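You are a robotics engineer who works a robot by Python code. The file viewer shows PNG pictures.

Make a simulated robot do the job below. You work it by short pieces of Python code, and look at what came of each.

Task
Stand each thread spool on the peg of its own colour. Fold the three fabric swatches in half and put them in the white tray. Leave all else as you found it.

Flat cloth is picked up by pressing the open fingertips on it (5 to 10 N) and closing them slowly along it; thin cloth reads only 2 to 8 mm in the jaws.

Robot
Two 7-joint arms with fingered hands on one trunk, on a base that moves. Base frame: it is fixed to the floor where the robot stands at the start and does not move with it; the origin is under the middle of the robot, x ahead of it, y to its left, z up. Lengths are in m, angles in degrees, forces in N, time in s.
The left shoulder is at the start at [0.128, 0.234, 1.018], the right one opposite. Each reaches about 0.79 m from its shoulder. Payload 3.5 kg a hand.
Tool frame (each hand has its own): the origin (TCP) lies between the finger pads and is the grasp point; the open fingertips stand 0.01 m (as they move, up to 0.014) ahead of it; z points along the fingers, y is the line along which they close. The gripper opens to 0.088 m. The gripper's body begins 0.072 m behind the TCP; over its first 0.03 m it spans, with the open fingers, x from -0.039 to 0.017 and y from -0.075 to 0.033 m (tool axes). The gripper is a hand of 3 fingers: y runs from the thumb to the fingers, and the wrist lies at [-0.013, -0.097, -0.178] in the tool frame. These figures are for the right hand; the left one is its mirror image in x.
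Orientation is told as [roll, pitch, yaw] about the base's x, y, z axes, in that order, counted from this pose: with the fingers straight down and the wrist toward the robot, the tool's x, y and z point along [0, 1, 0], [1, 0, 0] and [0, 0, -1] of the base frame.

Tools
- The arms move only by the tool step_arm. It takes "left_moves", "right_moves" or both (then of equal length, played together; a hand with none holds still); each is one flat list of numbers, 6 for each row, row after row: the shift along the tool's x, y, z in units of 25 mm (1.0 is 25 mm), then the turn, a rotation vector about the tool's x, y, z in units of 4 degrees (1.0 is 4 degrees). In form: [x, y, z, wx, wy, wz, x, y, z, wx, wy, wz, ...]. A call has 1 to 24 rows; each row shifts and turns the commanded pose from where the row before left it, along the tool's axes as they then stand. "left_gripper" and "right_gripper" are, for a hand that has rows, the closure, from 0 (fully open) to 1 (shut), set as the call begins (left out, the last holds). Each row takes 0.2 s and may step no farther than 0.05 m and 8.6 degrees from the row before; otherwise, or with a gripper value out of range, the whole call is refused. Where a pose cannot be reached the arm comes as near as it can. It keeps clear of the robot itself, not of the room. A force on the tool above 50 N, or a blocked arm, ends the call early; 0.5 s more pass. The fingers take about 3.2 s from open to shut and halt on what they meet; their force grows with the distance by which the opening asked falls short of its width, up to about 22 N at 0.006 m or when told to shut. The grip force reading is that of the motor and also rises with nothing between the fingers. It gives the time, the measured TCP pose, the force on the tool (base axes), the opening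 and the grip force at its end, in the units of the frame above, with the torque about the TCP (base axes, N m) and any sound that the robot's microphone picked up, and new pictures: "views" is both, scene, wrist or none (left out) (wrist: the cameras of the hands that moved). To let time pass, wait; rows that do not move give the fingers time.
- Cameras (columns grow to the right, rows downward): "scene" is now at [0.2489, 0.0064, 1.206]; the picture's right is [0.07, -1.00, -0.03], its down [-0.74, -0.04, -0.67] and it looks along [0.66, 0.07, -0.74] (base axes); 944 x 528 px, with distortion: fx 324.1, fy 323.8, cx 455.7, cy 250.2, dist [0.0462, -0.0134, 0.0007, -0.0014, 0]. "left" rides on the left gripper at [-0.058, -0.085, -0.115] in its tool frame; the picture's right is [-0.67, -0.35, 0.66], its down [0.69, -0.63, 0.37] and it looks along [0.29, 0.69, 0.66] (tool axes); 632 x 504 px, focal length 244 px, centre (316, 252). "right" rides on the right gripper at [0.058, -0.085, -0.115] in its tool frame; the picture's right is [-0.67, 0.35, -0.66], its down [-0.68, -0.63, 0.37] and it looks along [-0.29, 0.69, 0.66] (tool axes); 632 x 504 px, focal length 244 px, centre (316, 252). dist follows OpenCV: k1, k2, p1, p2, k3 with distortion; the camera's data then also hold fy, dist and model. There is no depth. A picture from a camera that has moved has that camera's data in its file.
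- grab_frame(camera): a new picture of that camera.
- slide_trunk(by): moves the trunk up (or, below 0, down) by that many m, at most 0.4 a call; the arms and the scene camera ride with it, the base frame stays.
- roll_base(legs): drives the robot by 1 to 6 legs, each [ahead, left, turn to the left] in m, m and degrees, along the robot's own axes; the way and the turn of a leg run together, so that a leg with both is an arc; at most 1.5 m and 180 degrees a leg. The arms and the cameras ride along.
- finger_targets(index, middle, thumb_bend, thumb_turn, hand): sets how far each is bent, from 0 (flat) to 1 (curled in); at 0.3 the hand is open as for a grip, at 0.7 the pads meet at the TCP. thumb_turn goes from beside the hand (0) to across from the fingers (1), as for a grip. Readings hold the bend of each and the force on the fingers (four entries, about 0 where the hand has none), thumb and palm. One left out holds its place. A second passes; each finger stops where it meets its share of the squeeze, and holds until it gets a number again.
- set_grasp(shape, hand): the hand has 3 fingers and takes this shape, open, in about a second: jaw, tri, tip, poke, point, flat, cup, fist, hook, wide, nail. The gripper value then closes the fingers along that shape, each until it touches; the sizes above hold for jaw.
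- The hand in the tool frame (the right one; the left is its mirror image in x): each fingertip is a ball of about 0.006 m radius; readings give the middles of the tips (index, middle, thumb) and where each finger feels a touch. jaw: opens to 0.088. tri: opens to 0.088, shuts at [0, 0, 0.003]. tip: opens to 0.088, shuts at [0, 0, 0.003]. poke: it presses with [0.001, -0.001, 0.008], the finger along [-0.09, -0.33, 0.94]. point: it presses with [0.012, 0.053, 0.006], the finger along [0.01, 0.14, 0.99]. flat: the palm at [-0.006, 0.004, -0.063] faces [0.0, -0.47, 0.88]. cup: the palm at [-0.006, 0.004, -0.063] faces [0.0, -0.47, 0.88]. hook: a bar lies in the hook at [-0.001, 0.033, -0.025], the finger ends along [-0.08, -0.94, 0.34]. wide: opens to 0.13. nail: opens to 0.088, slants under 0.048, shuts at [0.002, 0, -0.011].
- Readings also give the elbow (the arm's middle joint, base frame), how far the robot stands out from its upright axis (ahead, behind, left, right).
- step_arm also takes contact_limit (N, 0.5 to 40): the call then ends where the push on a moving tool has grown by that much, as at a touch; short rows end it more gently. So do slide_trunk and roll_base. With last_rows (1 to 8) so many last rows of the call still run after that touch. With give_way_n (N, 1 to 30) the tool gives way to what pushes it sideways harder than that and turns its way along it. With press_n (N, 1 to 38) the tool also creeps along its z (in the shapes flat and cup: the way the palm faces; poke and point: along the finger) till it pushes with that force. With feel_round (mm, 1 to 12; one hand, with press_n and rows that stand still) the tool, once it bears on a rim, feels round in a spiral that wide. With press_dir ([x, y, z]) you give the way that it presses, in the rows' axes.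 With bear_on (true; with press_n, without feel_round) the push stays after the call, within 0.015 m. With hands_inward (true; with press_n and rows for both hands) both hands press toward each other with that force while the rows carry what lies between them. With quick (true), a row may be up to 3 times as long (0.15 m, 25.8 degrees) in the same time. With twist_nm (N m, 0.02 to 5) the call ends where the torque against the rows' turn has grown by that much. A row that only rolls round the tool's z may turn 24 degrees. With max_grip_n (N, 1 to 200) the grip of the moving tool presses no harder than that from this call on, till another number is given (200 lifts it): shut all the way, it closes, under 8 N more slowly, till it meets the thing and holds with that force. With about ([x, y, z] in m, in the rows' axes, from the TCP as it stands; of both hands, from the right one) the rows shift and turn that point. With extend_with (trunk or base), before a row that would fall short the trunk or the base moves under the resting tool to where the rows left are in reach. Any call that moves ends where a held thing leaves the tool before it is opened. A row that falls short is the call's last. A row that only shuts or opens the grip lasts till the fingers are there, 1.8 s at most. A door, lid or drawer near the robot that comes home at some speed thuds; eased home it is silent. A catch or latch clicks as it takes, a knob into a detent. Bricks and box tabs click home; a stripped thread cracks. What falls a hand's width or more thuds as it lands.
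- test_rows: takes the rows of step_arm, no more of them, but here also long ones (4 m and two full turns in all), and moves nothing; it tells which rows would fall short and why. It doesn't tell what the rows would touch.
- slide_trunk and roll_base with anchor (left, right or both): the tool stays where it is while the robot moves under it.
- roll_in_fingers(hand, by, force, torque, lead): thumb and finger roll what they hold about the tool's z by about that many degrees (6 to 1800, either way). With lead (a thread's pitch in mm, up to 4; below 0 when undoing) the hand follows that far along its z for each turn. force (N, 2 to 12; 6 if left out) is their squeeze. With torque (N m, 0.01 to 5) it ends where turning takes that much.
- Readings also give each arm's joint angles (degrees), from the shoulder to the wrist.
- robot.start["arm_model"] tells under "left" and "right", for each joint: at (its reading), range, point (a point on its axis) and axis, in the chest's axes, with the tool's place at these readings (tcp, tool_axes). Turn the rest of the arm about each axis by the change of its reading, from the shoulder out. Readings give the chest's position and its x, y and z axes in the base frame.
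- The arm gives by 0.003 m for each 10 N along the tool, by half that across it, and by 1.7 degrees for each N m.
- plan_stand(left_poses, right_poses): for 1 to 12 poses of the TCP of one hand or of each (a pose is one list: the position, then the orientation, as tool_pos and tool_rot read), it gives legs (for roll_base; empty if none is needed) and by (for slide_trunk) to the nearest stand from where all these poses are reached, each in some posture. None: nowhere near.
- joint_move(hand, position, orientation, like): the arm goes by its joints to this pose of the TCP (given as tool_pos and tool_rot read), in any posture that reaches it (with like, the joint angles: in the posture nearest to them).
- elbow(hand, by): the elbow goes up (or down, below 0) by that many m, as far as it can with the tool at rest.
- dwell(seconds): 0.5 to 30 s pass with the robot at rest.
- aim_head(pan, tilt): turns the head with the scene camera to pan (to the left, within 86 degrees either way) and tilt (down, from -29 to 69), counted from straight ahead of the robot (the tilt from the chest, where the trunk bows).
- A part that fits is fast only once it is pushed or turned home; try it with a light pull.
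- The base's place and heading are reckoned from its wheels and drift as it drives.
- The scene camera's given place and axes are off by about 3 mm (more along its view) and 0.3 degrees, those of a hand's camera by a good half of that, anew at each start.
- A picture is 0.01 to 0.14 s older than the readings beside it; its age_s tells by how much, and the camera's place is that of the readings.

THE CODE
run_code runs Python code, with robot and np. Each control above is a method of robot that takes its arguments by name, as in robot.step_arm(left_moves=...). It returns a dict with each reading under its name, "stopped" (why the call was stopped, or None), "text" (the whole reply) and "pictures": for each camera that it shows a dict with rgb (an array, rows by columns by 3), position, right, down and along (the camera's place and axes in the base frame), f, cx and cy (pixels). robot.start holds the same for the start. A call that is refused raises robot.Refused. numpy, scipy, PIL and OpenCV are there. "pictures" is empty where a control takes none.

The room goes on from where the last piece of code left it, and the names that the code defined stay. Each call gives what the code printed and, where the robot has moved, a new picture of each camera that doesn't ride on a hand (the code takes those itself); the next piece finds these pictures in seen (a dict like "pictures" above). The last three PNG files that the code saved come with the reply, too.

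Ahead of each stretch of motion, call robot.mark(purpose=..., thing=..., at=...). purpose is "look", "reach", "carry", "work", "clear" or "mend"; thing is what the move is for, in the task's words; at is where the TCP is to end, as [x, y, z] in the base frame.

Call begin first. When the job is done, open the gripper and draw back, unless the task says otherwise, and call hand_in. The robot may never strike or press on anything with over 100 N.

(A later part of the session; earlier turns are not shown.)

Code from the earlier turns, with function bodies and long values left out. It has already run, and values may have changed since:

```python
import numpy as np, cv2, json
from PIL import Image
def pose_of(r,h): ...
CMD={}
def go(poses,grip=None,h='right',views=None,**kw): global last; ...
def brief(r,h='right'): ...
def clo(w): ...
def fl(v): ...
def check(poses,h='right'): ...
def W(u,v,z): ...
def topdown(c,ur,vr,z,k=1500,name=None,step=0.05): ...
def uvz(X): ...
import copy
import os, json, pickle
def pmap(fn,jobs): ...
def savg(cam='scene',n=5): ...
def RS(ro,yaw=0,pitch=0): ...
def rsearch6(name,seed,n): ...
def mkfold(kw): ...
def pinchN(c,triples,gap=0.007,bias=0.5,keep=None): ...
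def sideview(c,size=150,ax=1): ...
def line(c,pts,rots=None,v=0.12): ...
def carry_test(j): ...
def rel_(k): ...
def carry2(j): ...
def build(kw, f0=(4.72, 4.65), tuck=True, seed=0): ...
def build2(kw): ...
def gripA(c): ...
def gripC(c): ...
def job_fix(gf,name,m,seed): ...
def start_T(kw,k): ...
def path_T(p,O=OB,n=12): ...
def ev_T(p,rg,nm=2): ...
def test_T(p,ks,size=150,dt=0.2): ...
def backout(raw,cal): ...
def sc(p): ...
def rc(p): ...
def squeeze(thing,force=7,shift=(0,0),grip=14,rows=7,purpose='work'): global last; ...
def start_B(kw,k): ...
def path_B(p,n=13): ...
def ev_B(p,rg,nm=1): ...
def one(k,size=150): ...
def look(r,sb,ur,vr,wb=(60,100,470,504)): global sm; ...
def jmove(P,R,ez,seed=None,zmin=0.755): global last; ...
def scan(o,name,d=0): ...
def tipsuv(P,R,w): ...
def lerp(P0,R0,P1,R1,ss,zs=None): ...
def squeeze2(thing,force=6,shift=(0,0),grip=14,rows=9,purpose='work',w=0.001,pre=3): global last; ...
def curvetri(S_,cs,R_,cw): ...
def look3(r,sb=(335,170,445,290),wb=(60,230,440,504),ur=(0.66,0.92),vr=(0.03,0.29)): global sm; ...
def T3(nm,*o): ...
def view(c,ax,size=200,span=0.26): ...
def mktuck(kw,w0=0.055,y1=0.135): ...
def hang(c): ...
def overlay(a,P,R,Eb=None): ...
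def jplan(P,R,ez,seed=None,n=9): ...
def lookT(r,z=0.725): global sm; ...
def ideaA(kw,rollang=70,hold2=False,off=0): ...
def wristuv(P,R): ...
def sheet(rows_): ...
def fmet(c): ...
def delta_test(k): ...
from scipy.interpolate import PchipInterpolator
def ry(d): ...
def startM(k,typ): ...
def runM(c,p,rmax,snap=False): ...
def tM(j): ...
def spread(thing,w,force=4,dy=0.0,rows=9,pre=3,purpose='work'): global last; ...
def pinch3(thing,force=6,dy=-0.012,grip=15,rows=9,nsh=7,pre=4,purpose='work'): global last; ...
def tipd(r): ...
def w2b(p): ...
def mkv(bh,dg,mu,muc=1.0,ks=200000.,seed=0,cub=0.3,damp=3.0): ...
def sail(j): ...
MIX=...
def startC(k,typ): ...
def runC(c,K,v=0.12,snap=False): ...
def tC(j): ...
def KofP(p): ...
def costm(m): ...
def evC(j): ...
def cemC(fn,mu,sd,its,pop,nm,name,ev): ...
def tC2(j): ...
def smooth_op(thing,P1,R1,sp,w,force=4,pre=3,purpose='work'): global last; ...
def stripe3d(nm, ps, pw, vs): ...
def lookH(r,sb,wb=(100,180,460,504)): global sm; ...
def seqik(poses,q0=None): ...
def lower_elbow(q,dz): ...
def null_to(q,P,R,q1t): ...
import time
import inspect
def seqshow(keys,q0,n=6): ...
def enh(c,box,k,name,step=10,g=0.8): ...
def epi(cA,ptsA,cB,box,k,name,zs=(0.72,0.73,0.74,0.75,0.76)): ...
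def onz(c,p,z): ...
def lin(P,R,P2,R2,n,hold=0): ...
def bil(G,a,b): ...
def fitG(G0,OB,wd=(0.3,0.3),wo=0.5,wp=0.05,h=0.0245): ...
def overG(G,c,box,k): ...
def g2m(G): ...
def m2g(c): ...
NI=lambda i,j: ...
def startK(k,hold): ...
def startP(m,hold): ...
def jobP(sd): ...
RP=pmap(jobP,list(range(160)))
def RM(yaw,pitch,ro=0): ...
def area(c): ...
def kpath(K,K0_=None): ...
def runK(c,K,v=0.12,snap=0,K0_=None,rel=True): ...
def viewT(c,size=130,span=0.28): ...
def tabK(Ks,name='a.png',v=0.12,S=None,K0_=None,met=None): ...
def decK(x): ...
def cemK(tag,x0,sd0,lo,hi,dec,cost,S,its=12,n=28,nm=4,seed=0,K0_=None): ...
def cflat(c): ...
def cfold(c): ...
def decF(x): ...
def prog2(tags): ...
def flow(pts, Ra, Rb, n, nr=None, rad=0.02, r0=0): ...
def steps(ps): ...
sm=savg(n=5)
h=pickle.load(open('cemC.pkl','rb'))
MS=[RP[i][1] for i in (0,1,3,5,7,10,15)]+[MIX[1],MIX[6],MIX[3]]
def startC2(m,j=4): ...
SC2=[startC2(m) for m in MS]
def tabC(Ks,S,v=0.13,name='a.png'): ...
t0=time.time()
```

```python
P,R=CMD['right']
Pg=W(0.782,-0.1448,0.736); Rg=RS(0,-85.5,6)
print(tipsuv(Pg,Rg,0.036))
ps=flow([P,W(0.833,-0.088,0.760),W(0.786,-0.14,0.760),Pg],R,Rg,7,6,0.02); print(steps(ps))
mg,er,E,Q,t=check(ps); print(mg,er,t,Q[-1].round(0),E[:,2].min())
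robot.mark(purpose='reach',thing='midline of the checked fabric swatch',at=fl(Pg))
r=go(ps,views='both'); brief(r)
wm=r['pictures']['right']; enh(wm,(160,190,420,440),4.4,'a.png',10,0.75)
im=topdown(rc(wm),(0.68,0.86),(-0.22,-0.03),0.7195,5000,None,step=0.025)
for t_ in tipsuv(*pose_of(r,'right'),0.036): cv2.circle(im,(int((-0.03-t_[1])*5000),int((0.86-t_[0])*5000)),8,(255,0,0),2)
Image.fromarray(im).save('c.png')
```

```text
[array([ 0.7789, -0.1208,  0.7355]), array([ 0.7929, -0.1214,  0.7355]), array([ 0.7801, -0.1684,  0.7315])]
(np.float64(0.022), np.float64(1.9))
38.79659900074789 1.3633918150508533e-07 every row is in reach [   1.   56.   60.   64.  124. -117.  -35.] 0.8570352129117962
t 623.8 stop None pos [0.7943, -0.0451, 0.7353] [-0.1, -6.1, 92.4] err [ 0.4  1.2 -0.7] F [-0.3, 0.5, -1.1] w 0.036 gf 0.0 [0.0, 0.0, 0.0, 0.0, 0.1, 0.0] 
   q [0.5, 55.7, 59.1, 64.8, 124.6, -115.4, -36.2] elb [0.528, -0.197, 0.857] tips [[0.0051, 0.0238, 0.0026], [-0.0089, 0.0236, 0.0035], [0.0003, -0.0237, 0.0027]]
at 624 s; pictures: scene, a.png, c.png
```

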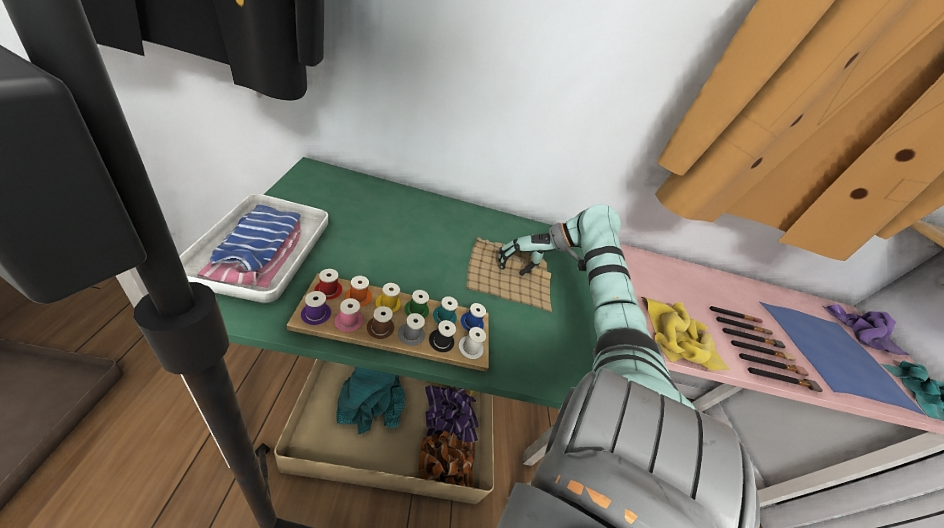

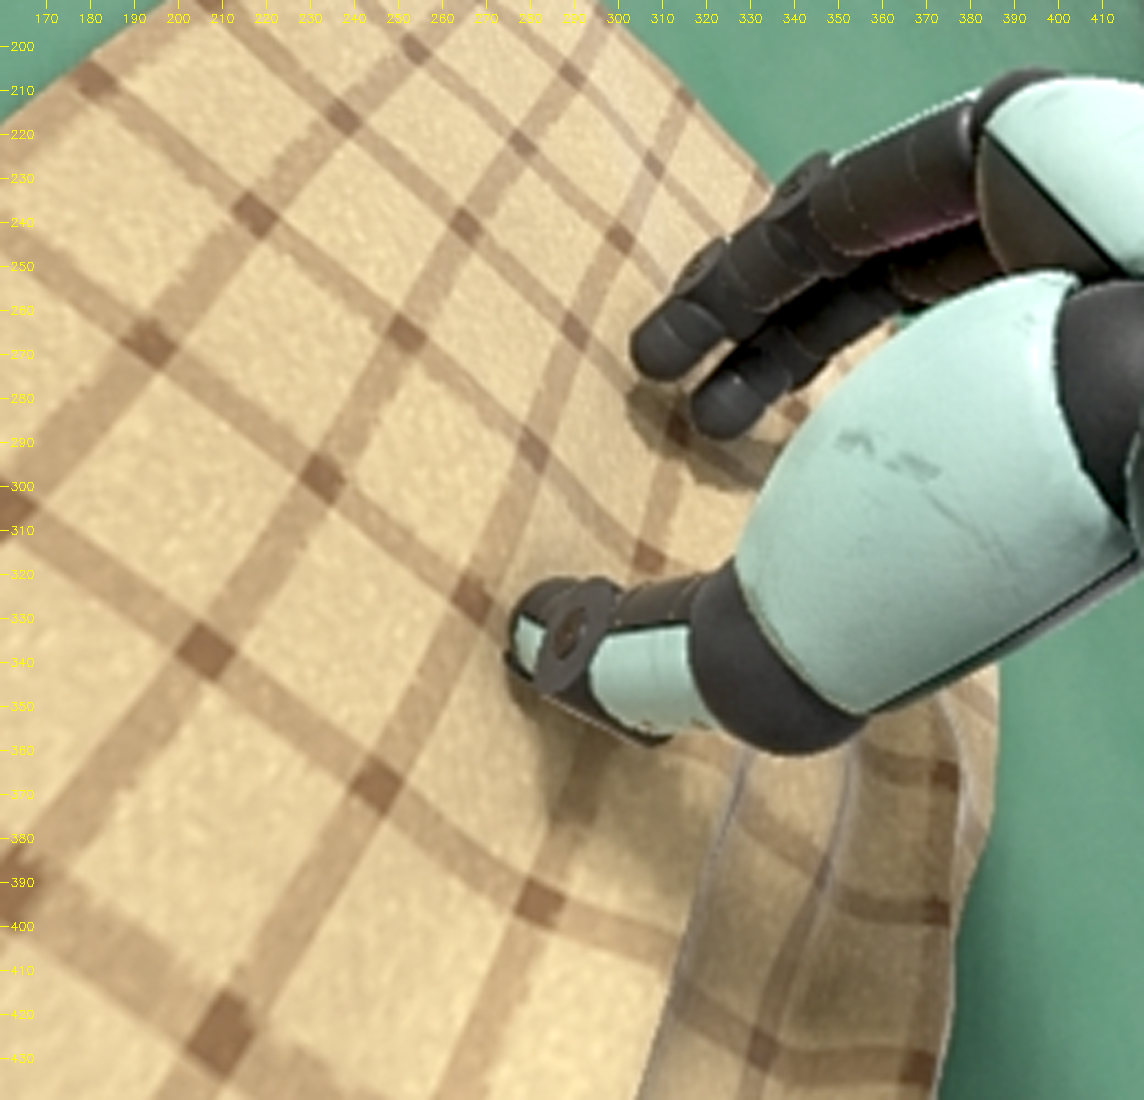

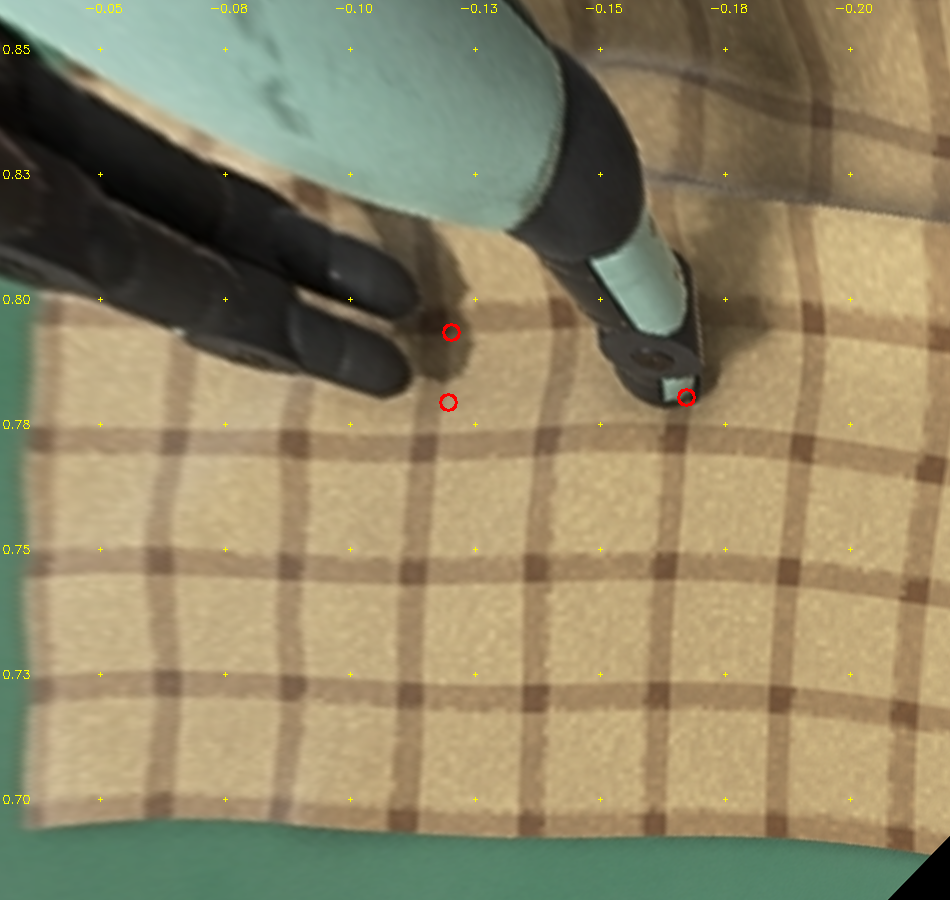

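```python
w8=rc(wm); s8_=sc(sm)
T3('(3,4)',(w8,(280.5,292)),(s8_,(511.7,276)))
T3('(2,4)',(w8,(251.5,265.5)),(s8_,(511.2,283.7)))
T3('(3,3)',(w8,(290,264.5)),(s8_,(502,273.7)))
T3('(3,5)',(w8,(266.5,325)),(s8_,(522,278.5)))
T3('(1,4)',(w8,(217.5,238)),(s8_,(510.7,291.7)))
print(tipsuv(*pose_of(r,'right'),0.036))
```

```text
(3,4) [ 0.7681 -0.1442  0.7233] [3.1 0.8]
(2,4) [ 0.7435 -0.1415  0.7222] [4. 1.]
(3,3) [ 0.7668 -0.1201  0.7236] [2.1 0.6]
(3,5) [ 0.7674 -0.1692  0.7245] [4.1 0.9]
(1,4) [ 0.7188 -0.1394  0.7205] [3.7 0.9]
[array([ 0.7795, -0.1197,  0.7348]), array([ 0.7935, -0.1203,  0.7349]), array([ 0.7805, -0.1673,  0.7308])]
at 624 s; pictures: none, as the robot has not moved
```

```python
r=pinch3('the midline of the checked fabric swatch',force=5.5,dy=0.017,grip=20,rows=9,nsh=7,pre=4)
sm=savg(n=5); enh(sm,(450,215,580,325),9,'b.png',5); enh(r['pictures']['right'],(160,190,420,440),4.4,'a.png',10,0.75); print(uvz(CMD['right'][0]))
```

```text
pressed at z 0.7331 [-0.4, 0.9, 6.7]
t 627.4 stop None pos [0.7928, -0.0278, 0.7315] [0.0, -6.0, 92.4] err [0.  0.  2.4] F [-0.6, -1.2, 0.9] w 0.0017 gf 20.3 [0.0, 0.1, 0.0, 0.0, 0.1, 0.1] 
   q [1.9, 55.0, 57.2, 66.4, 122.8, -113.6, -35.3] elb [0.529, -0.19, 0.852] tips [[0.0038, -0.0054, -0.0001], [-0.0093, -0.0071, -0.0004], [0.0001, -0.0139, 0.0008]]
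tip dists [ 9.3 11.7]
[ 0.7832 -0.1263  0.7291]
at 628 s; pictures: scene, b.png, a.png
```

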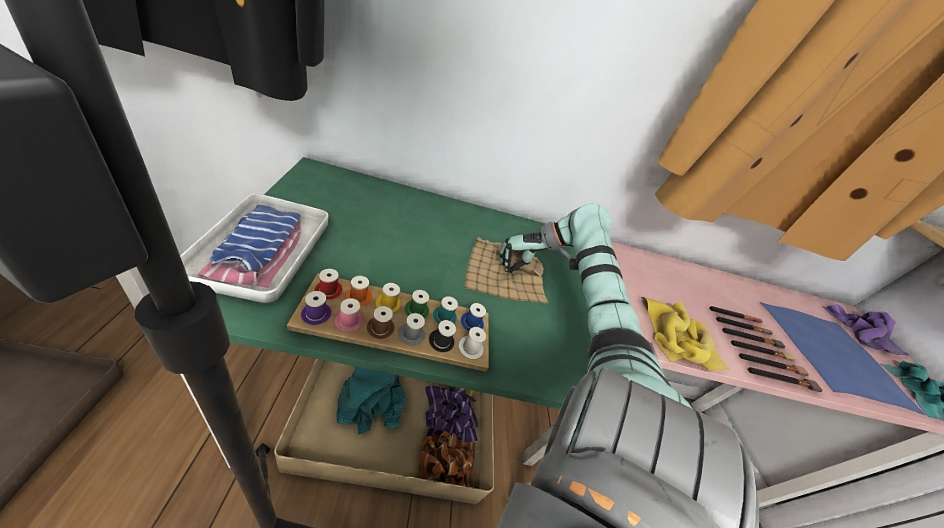

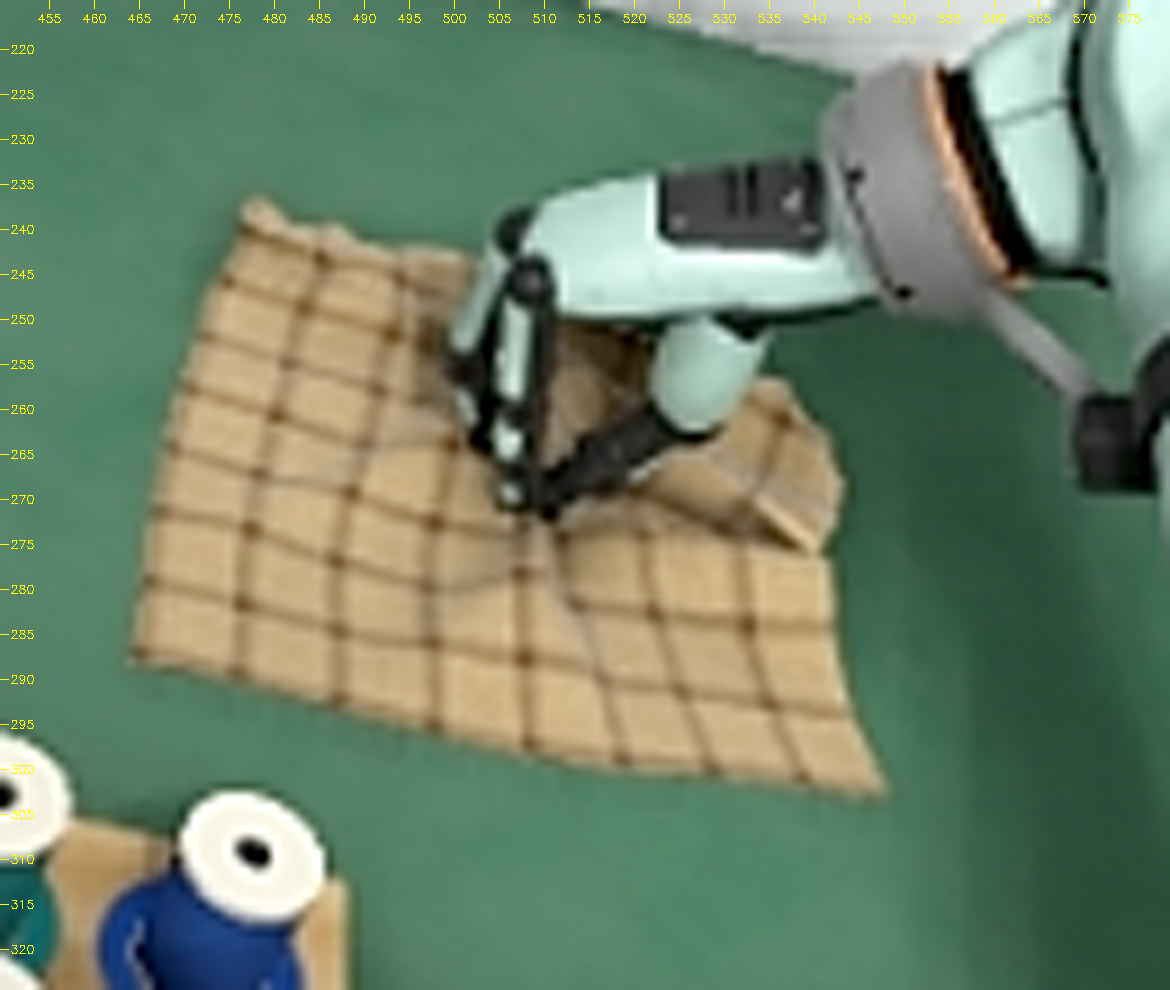

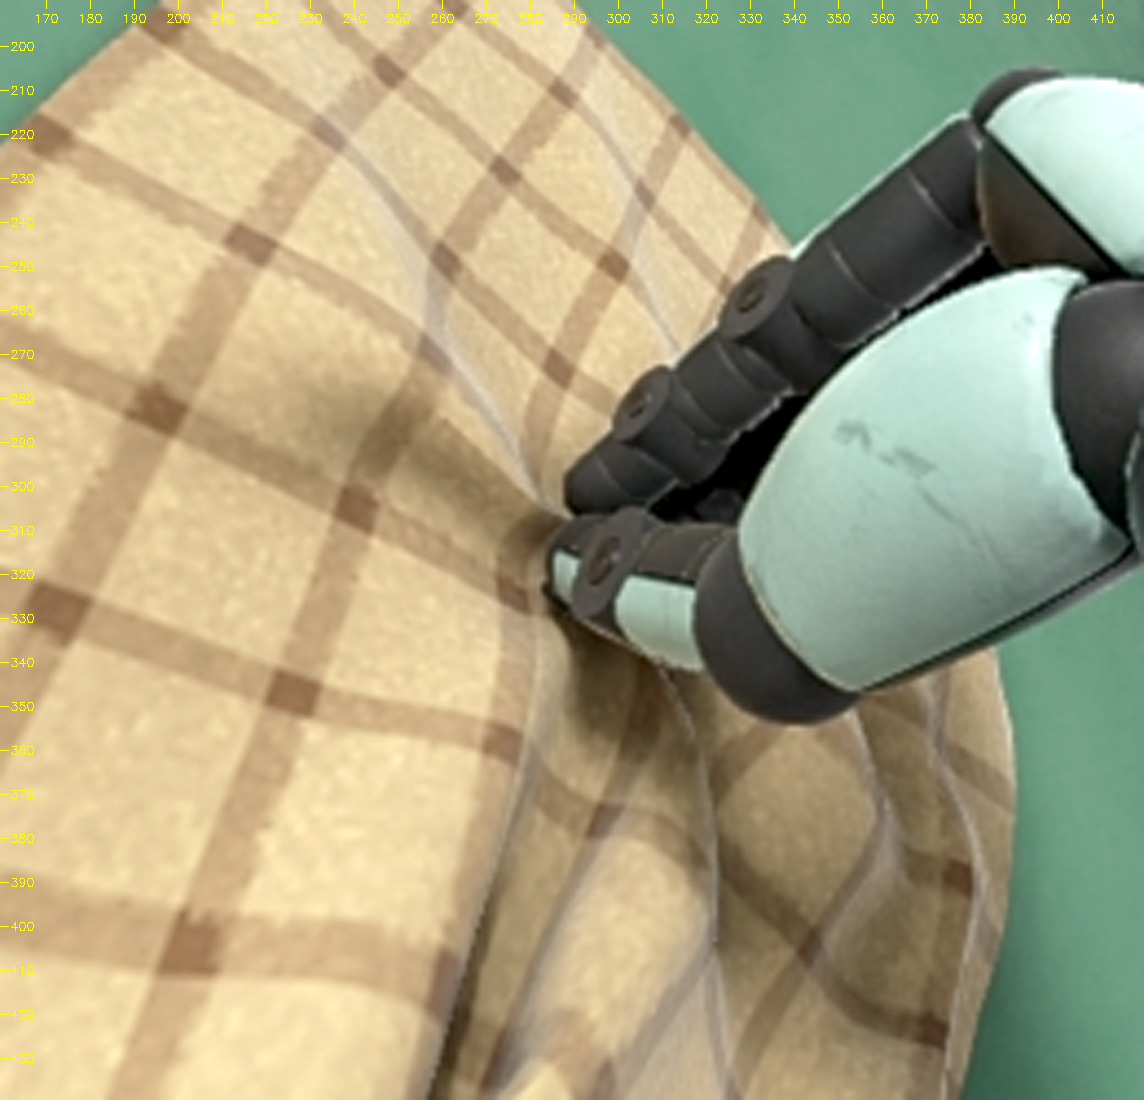

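```python
r_c9=r
P,R=CMD['right']
Pg=W(0.7835,-0.126,0.760); Rg=RS(0,-85.5,2)
robot.mark(purpose='work',thing='fold the checked fabric swatch in half',at=fl(Pg))
r=go(flow([P,Pg],R,Rg,4),views='both'); brief(r); tipd(r)
sm=savg(n=5); enh(sm,(450,215,580,325),9,'b.png',5); enh(r['pictures']['right'],(160,190,420,440),4.4,'a.png',10,0.75)
```

```text
t 628.5 stop stopped in row 4 (right hand): the held thing left the tool; the commanded pose is now the measured one pos [0.7934, -0.028, 0.757] [0.1, -2.6, 92.4] err [0. 0. 0.] F [-0.2, -0.1, -0.8] w 0.0 gf 20.3 [0.1, 0.1, 0.0, 0.0, 0.0, 0.0] 
   q [-0.4, 58.6, 56.2, 69.1, 124.4, -114.4, -30.2] elb [0.535, -0.198, 0.87] tips [[0.0043, -0.0072, -0.0007], [-0.0092, -0.0058, 0.001], [-0.0023, -0.0071, 0.0001]]
   | stopped in row 4 (right hand): the held thing left the tool; the commanded pose is now the measured one
tip dists [6.6 7.1]
at 628 s; pictures: scene, b.png, a.png
```

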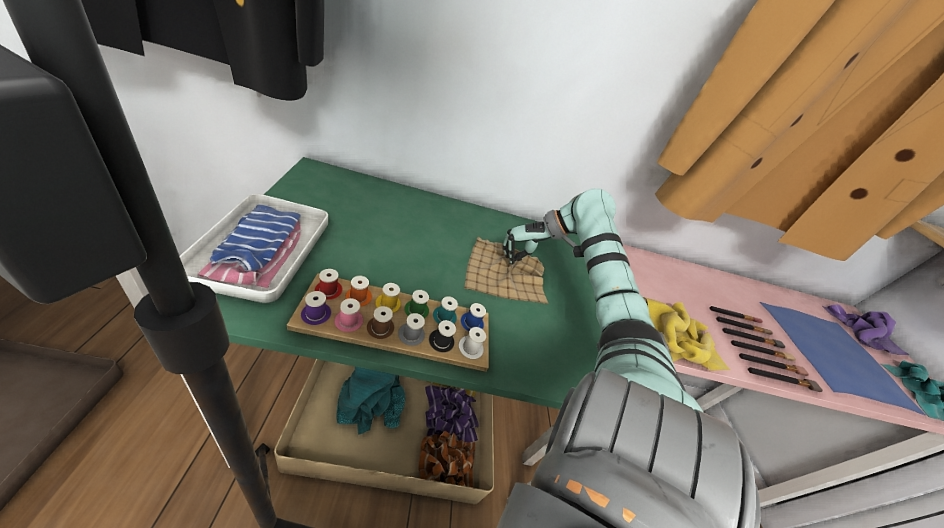

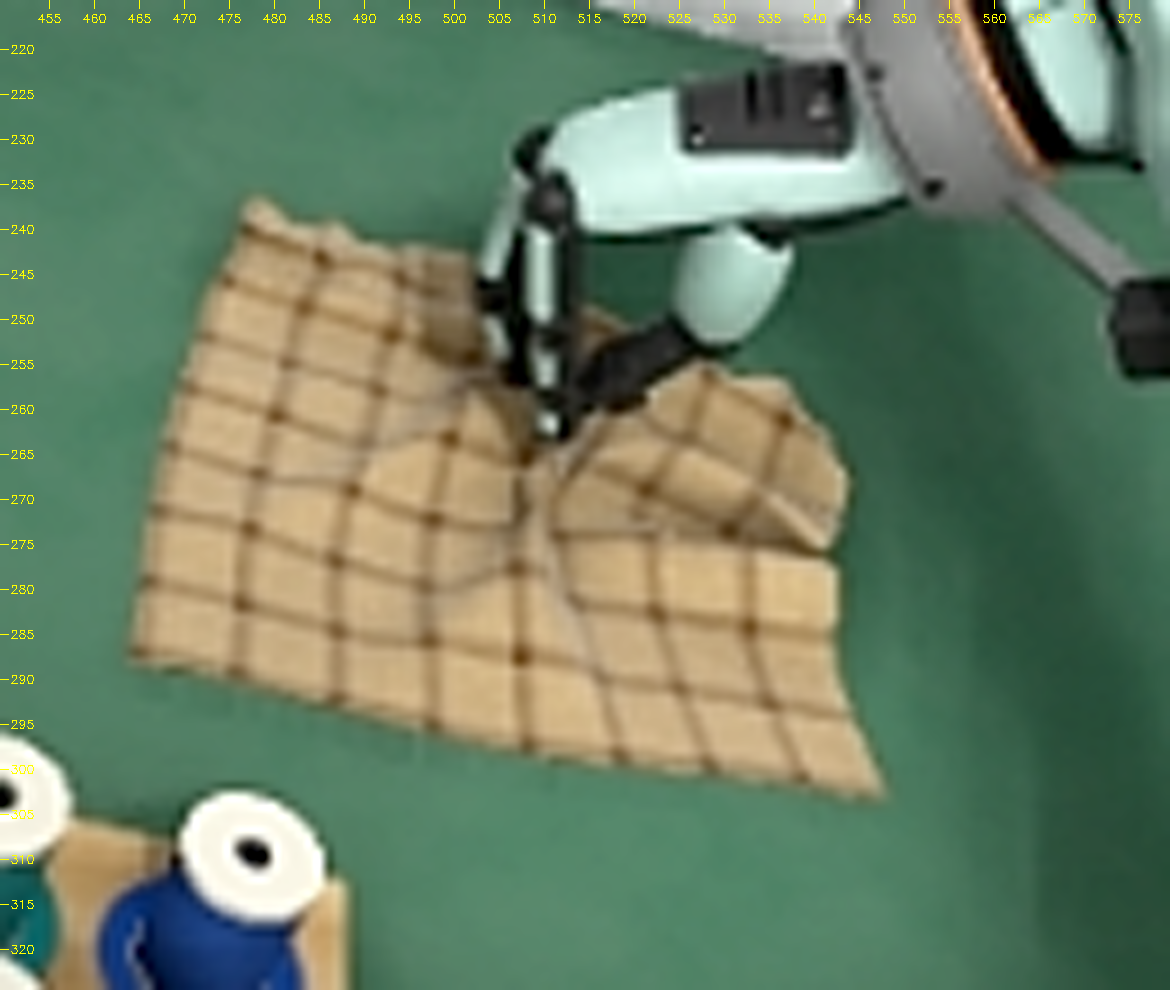

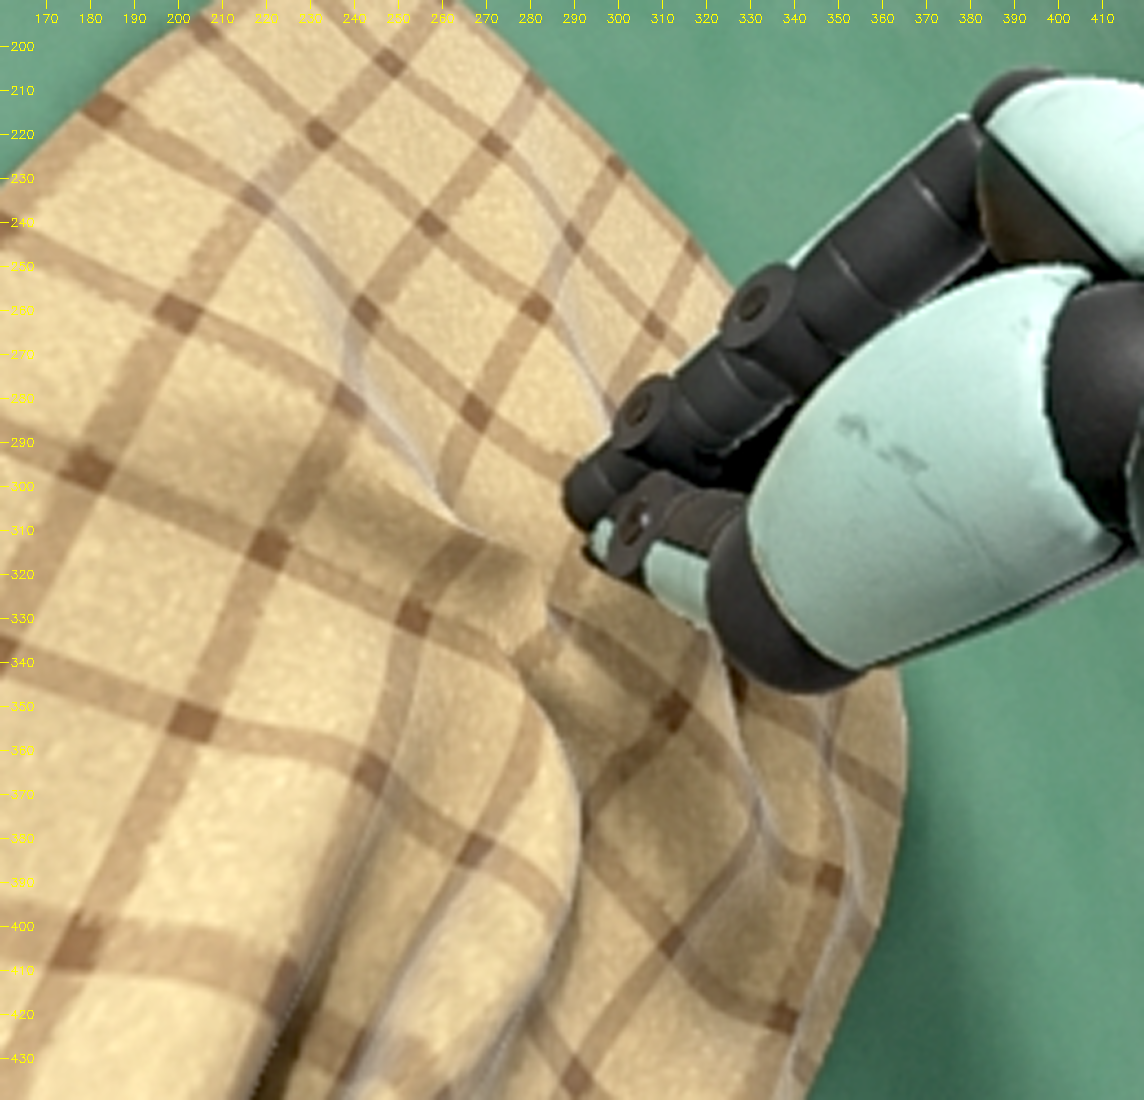

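```python
wm=savg('right',n=3); w9=rc(wm); s9=sc(sm)
Image.fromarray(np.hstack([topdown(s9,(0.67,0.90),(-0.245,-0.02),0.722,3600,None,step=0.025),topdown(w9,(0.67,0.90),(-0.245,-0.02),0.722,3600,None,step=0.025)])).save('c.png')
enh(sm,(480,245,535,300),20,'b.png',5,0.9)
print(uvz(CMD['right'][0]))
```

```text
[ 0.7837 -0.1266  0.757 ]
at 628 s; pictures: c.png, b.png
```

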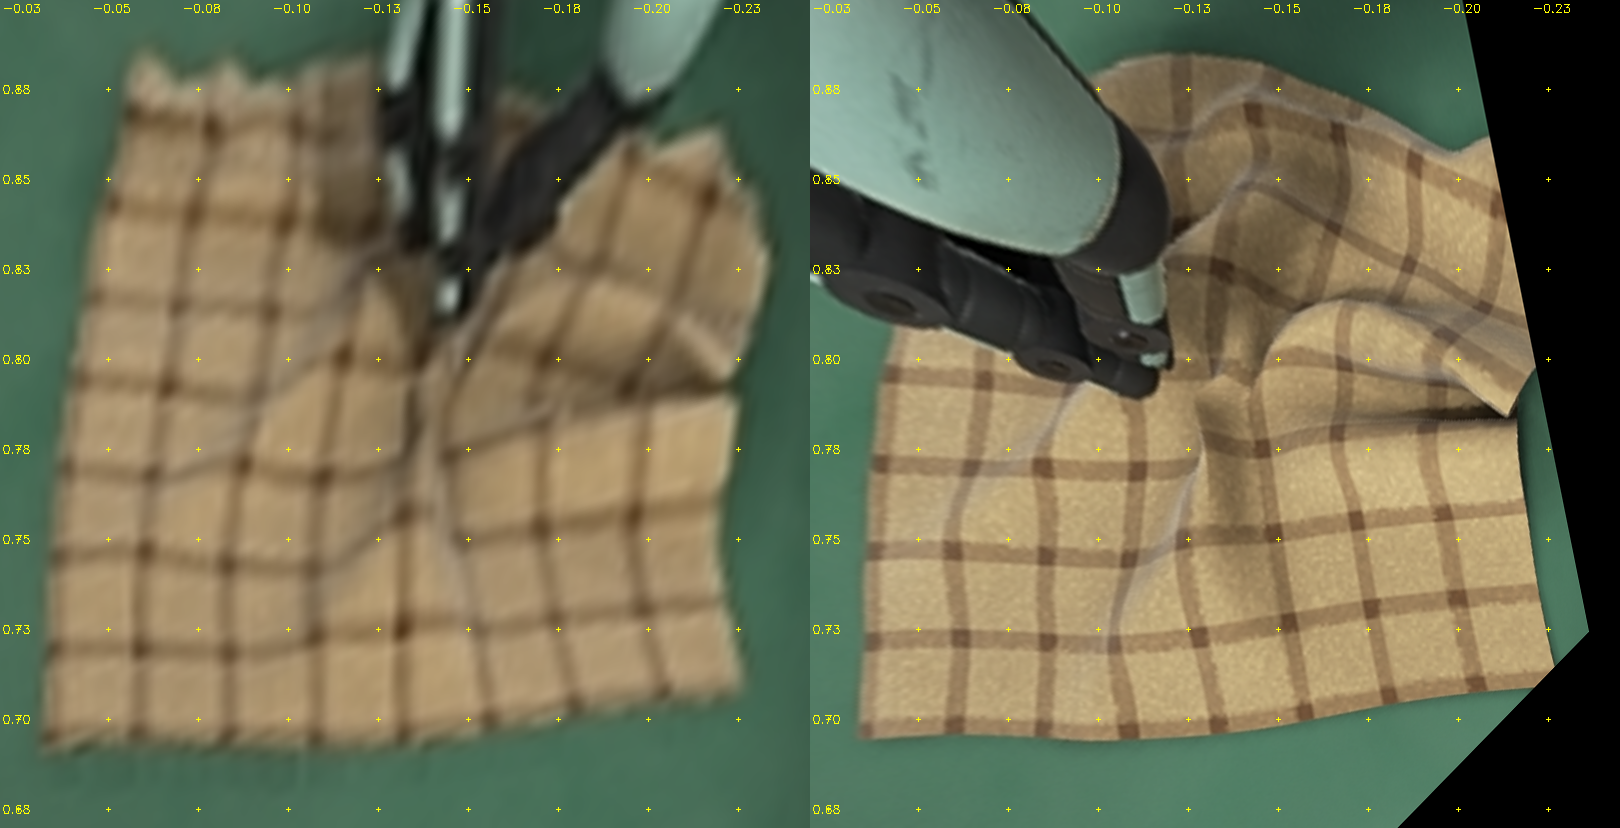

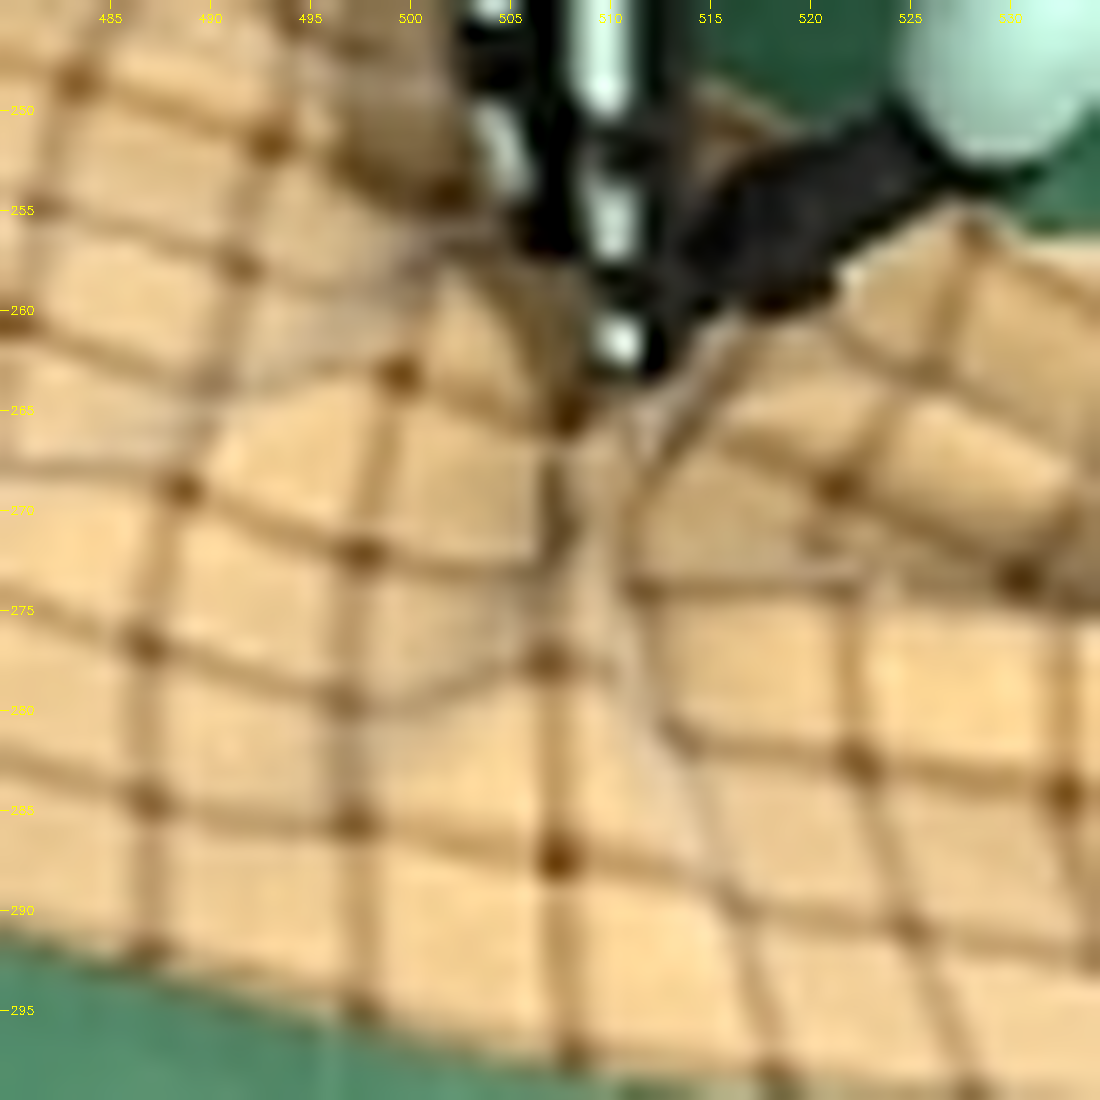

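```python
P,R=CMD['right']
Pg=W(0.768,-0.1255,0.736); Rg=RS(0,-88,1)
print(tipsuv(Pg,Rg,0.039))
ps=flow([P,W(0.771,-0.1255,0.755),Pg],R,Rg,8,6,0.01); print(steps(ps))
robot.mark(purpose='mend',thing='midline of the checked fabric swatch',at=fl(Pg))
r=go(ps,grip=clo(0.039),views='both'); brief(r)
wm=r['pictures']['right']; enh(wm,(160,190,420,440),4.4,'a.png',10,0.75)
sm=savg(n=4); enh(sm,(470,235,555,305),13,'b.png',5)
print(tipsuv(*pose_of(r,'right'),0.039))
```

```text
[array([ 0.7639, -0.1003,  0.7334]), array([ 0.7779, -0.1003,  0.7334]), array([ 0.7671, -0.1509,  0.7336])]
(np.float64(0.005), np.float64(0.6))
t 630.5 stop None pos [0.778, -0.0286, 0.7362] [0.0, -0.8, 95.1] err [0.3 0.3 0.2] F [-0.5, 0.1, -0.2] w 0.0382 gf 0.1 [0.0, 0.1, 0.1, 0.1, 0.0, 0.0] 
   q [-1.6, 55.8, 54.8, 72.6, 123.2, -114.2, -31.6] elb [0.525, -0.203, 0.858] tips [[0.0055, 0.0262, 0.0035], [-0.0085, 0.0242, 0.0036], [-0.0001, -0.0262, 0.0034]]
[array([ 0.7643, -0.1001,  0.7335]), array([ 0.7783, -0.1001,  0.7336]), array([ 0.7675, -0.1507,  0.7338])]
at 630 s; pictures: scene, a.png, b.png
```

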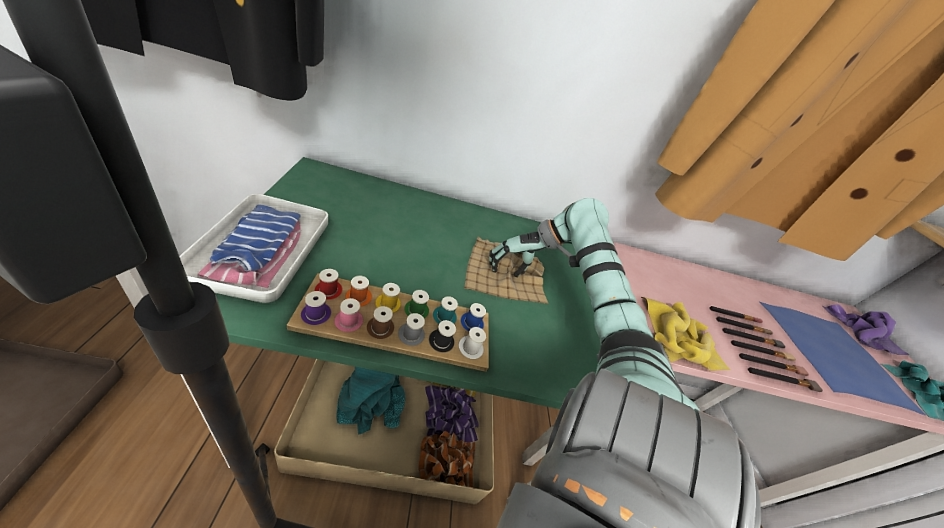

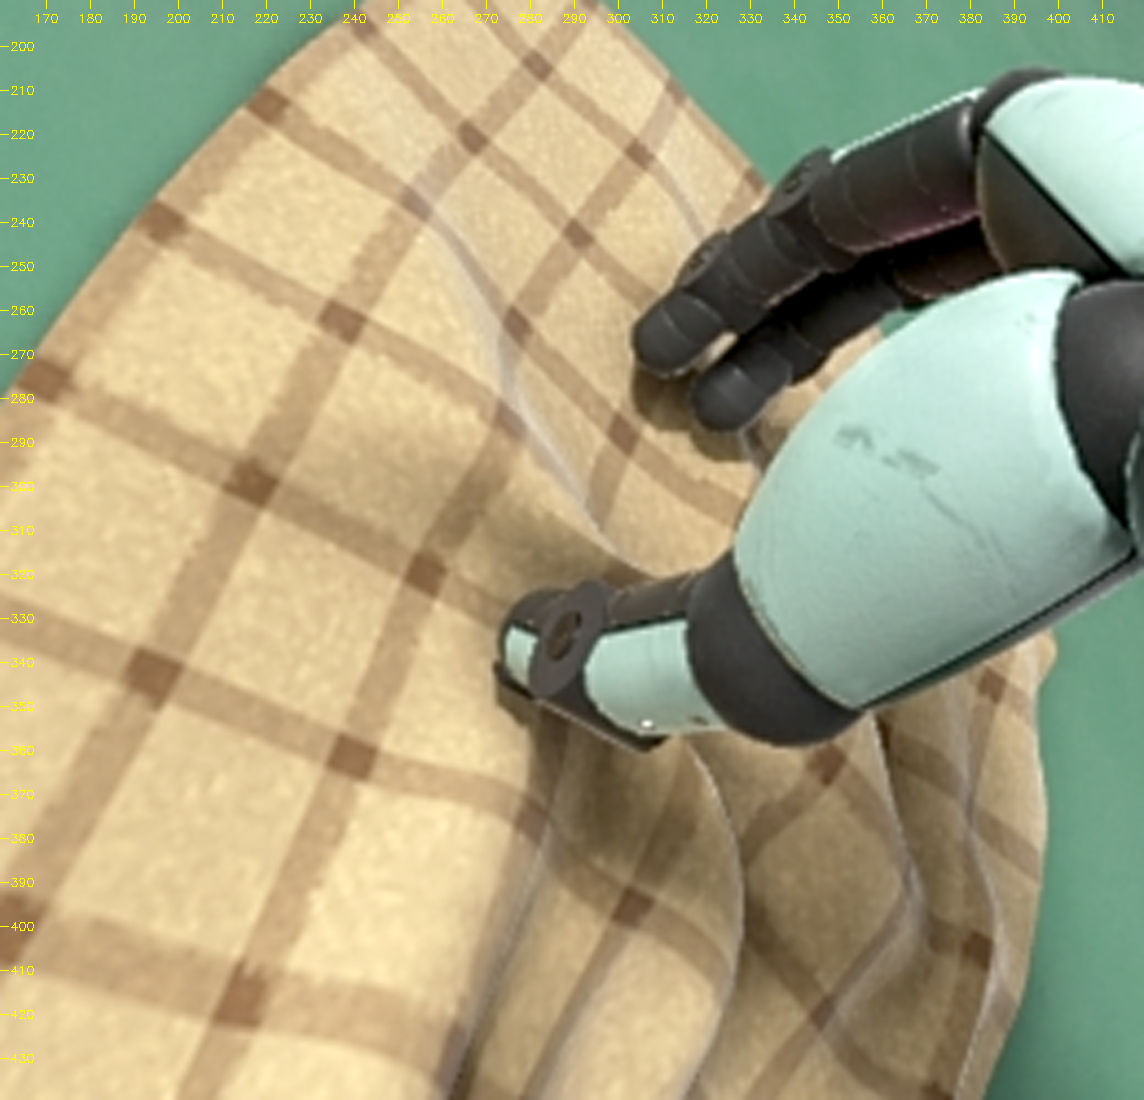

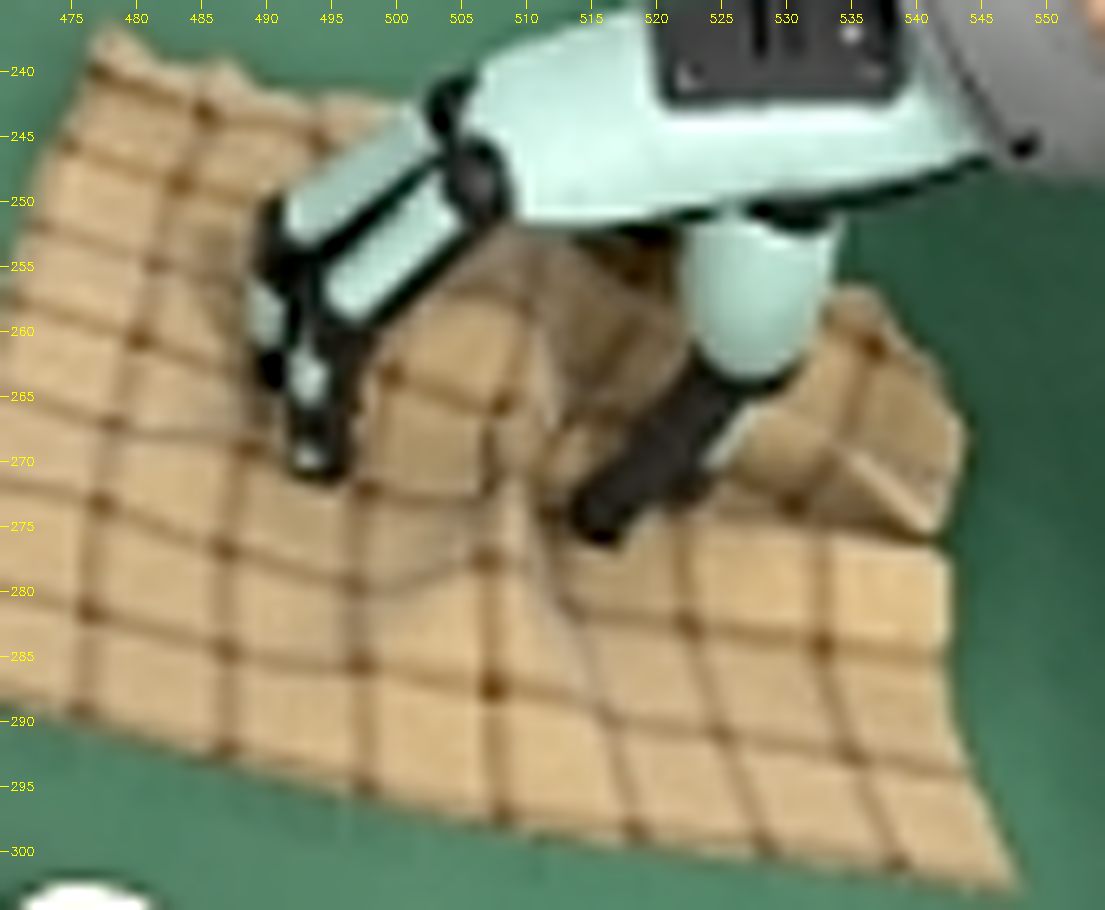

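```python
r=pinch3('the midline of the checked fabric swatch',force=6,dy=0.002,grip=20,rows=9,nsh=7,pre=4)
sm=savg(n=5); enh(sm,(450,215,580,325),9,'b.png',5); enh(r['pictures']['right'],(160,190,420,440),4.4,'a.png',10,0.75); print(uvz(CMD['right'][0]))
```

```text
pressed at z 0.7309 [1.5, 0.2, 6.1]
t 635.3 stop None pos [0.777, -0.0272, 0.7302] [-0.1, -0.9, 95.0] err [0.  0.  2.6] F [-1.1, -2.5, 6.9] w 0.0 gf 19.8 [0.1, 0.0, 0.0, 0.0, 0.0, 0.0] 
   q [-1.0, 55.2, 54.3, 72.2, 122.2, -113.5, -32.6] elb [0.524, -0.201, 0.855] tips [[0.0045, -0.0028, 0.0028], [-0.0092, -0.004, 0.002], [-0.0002, -0.0127, 0.0018]]
tip dists [11.  12.5]
[ 0.7676 -0.1238  0.7276]
at 635 s; pictures: scene, b.png, a.png
```

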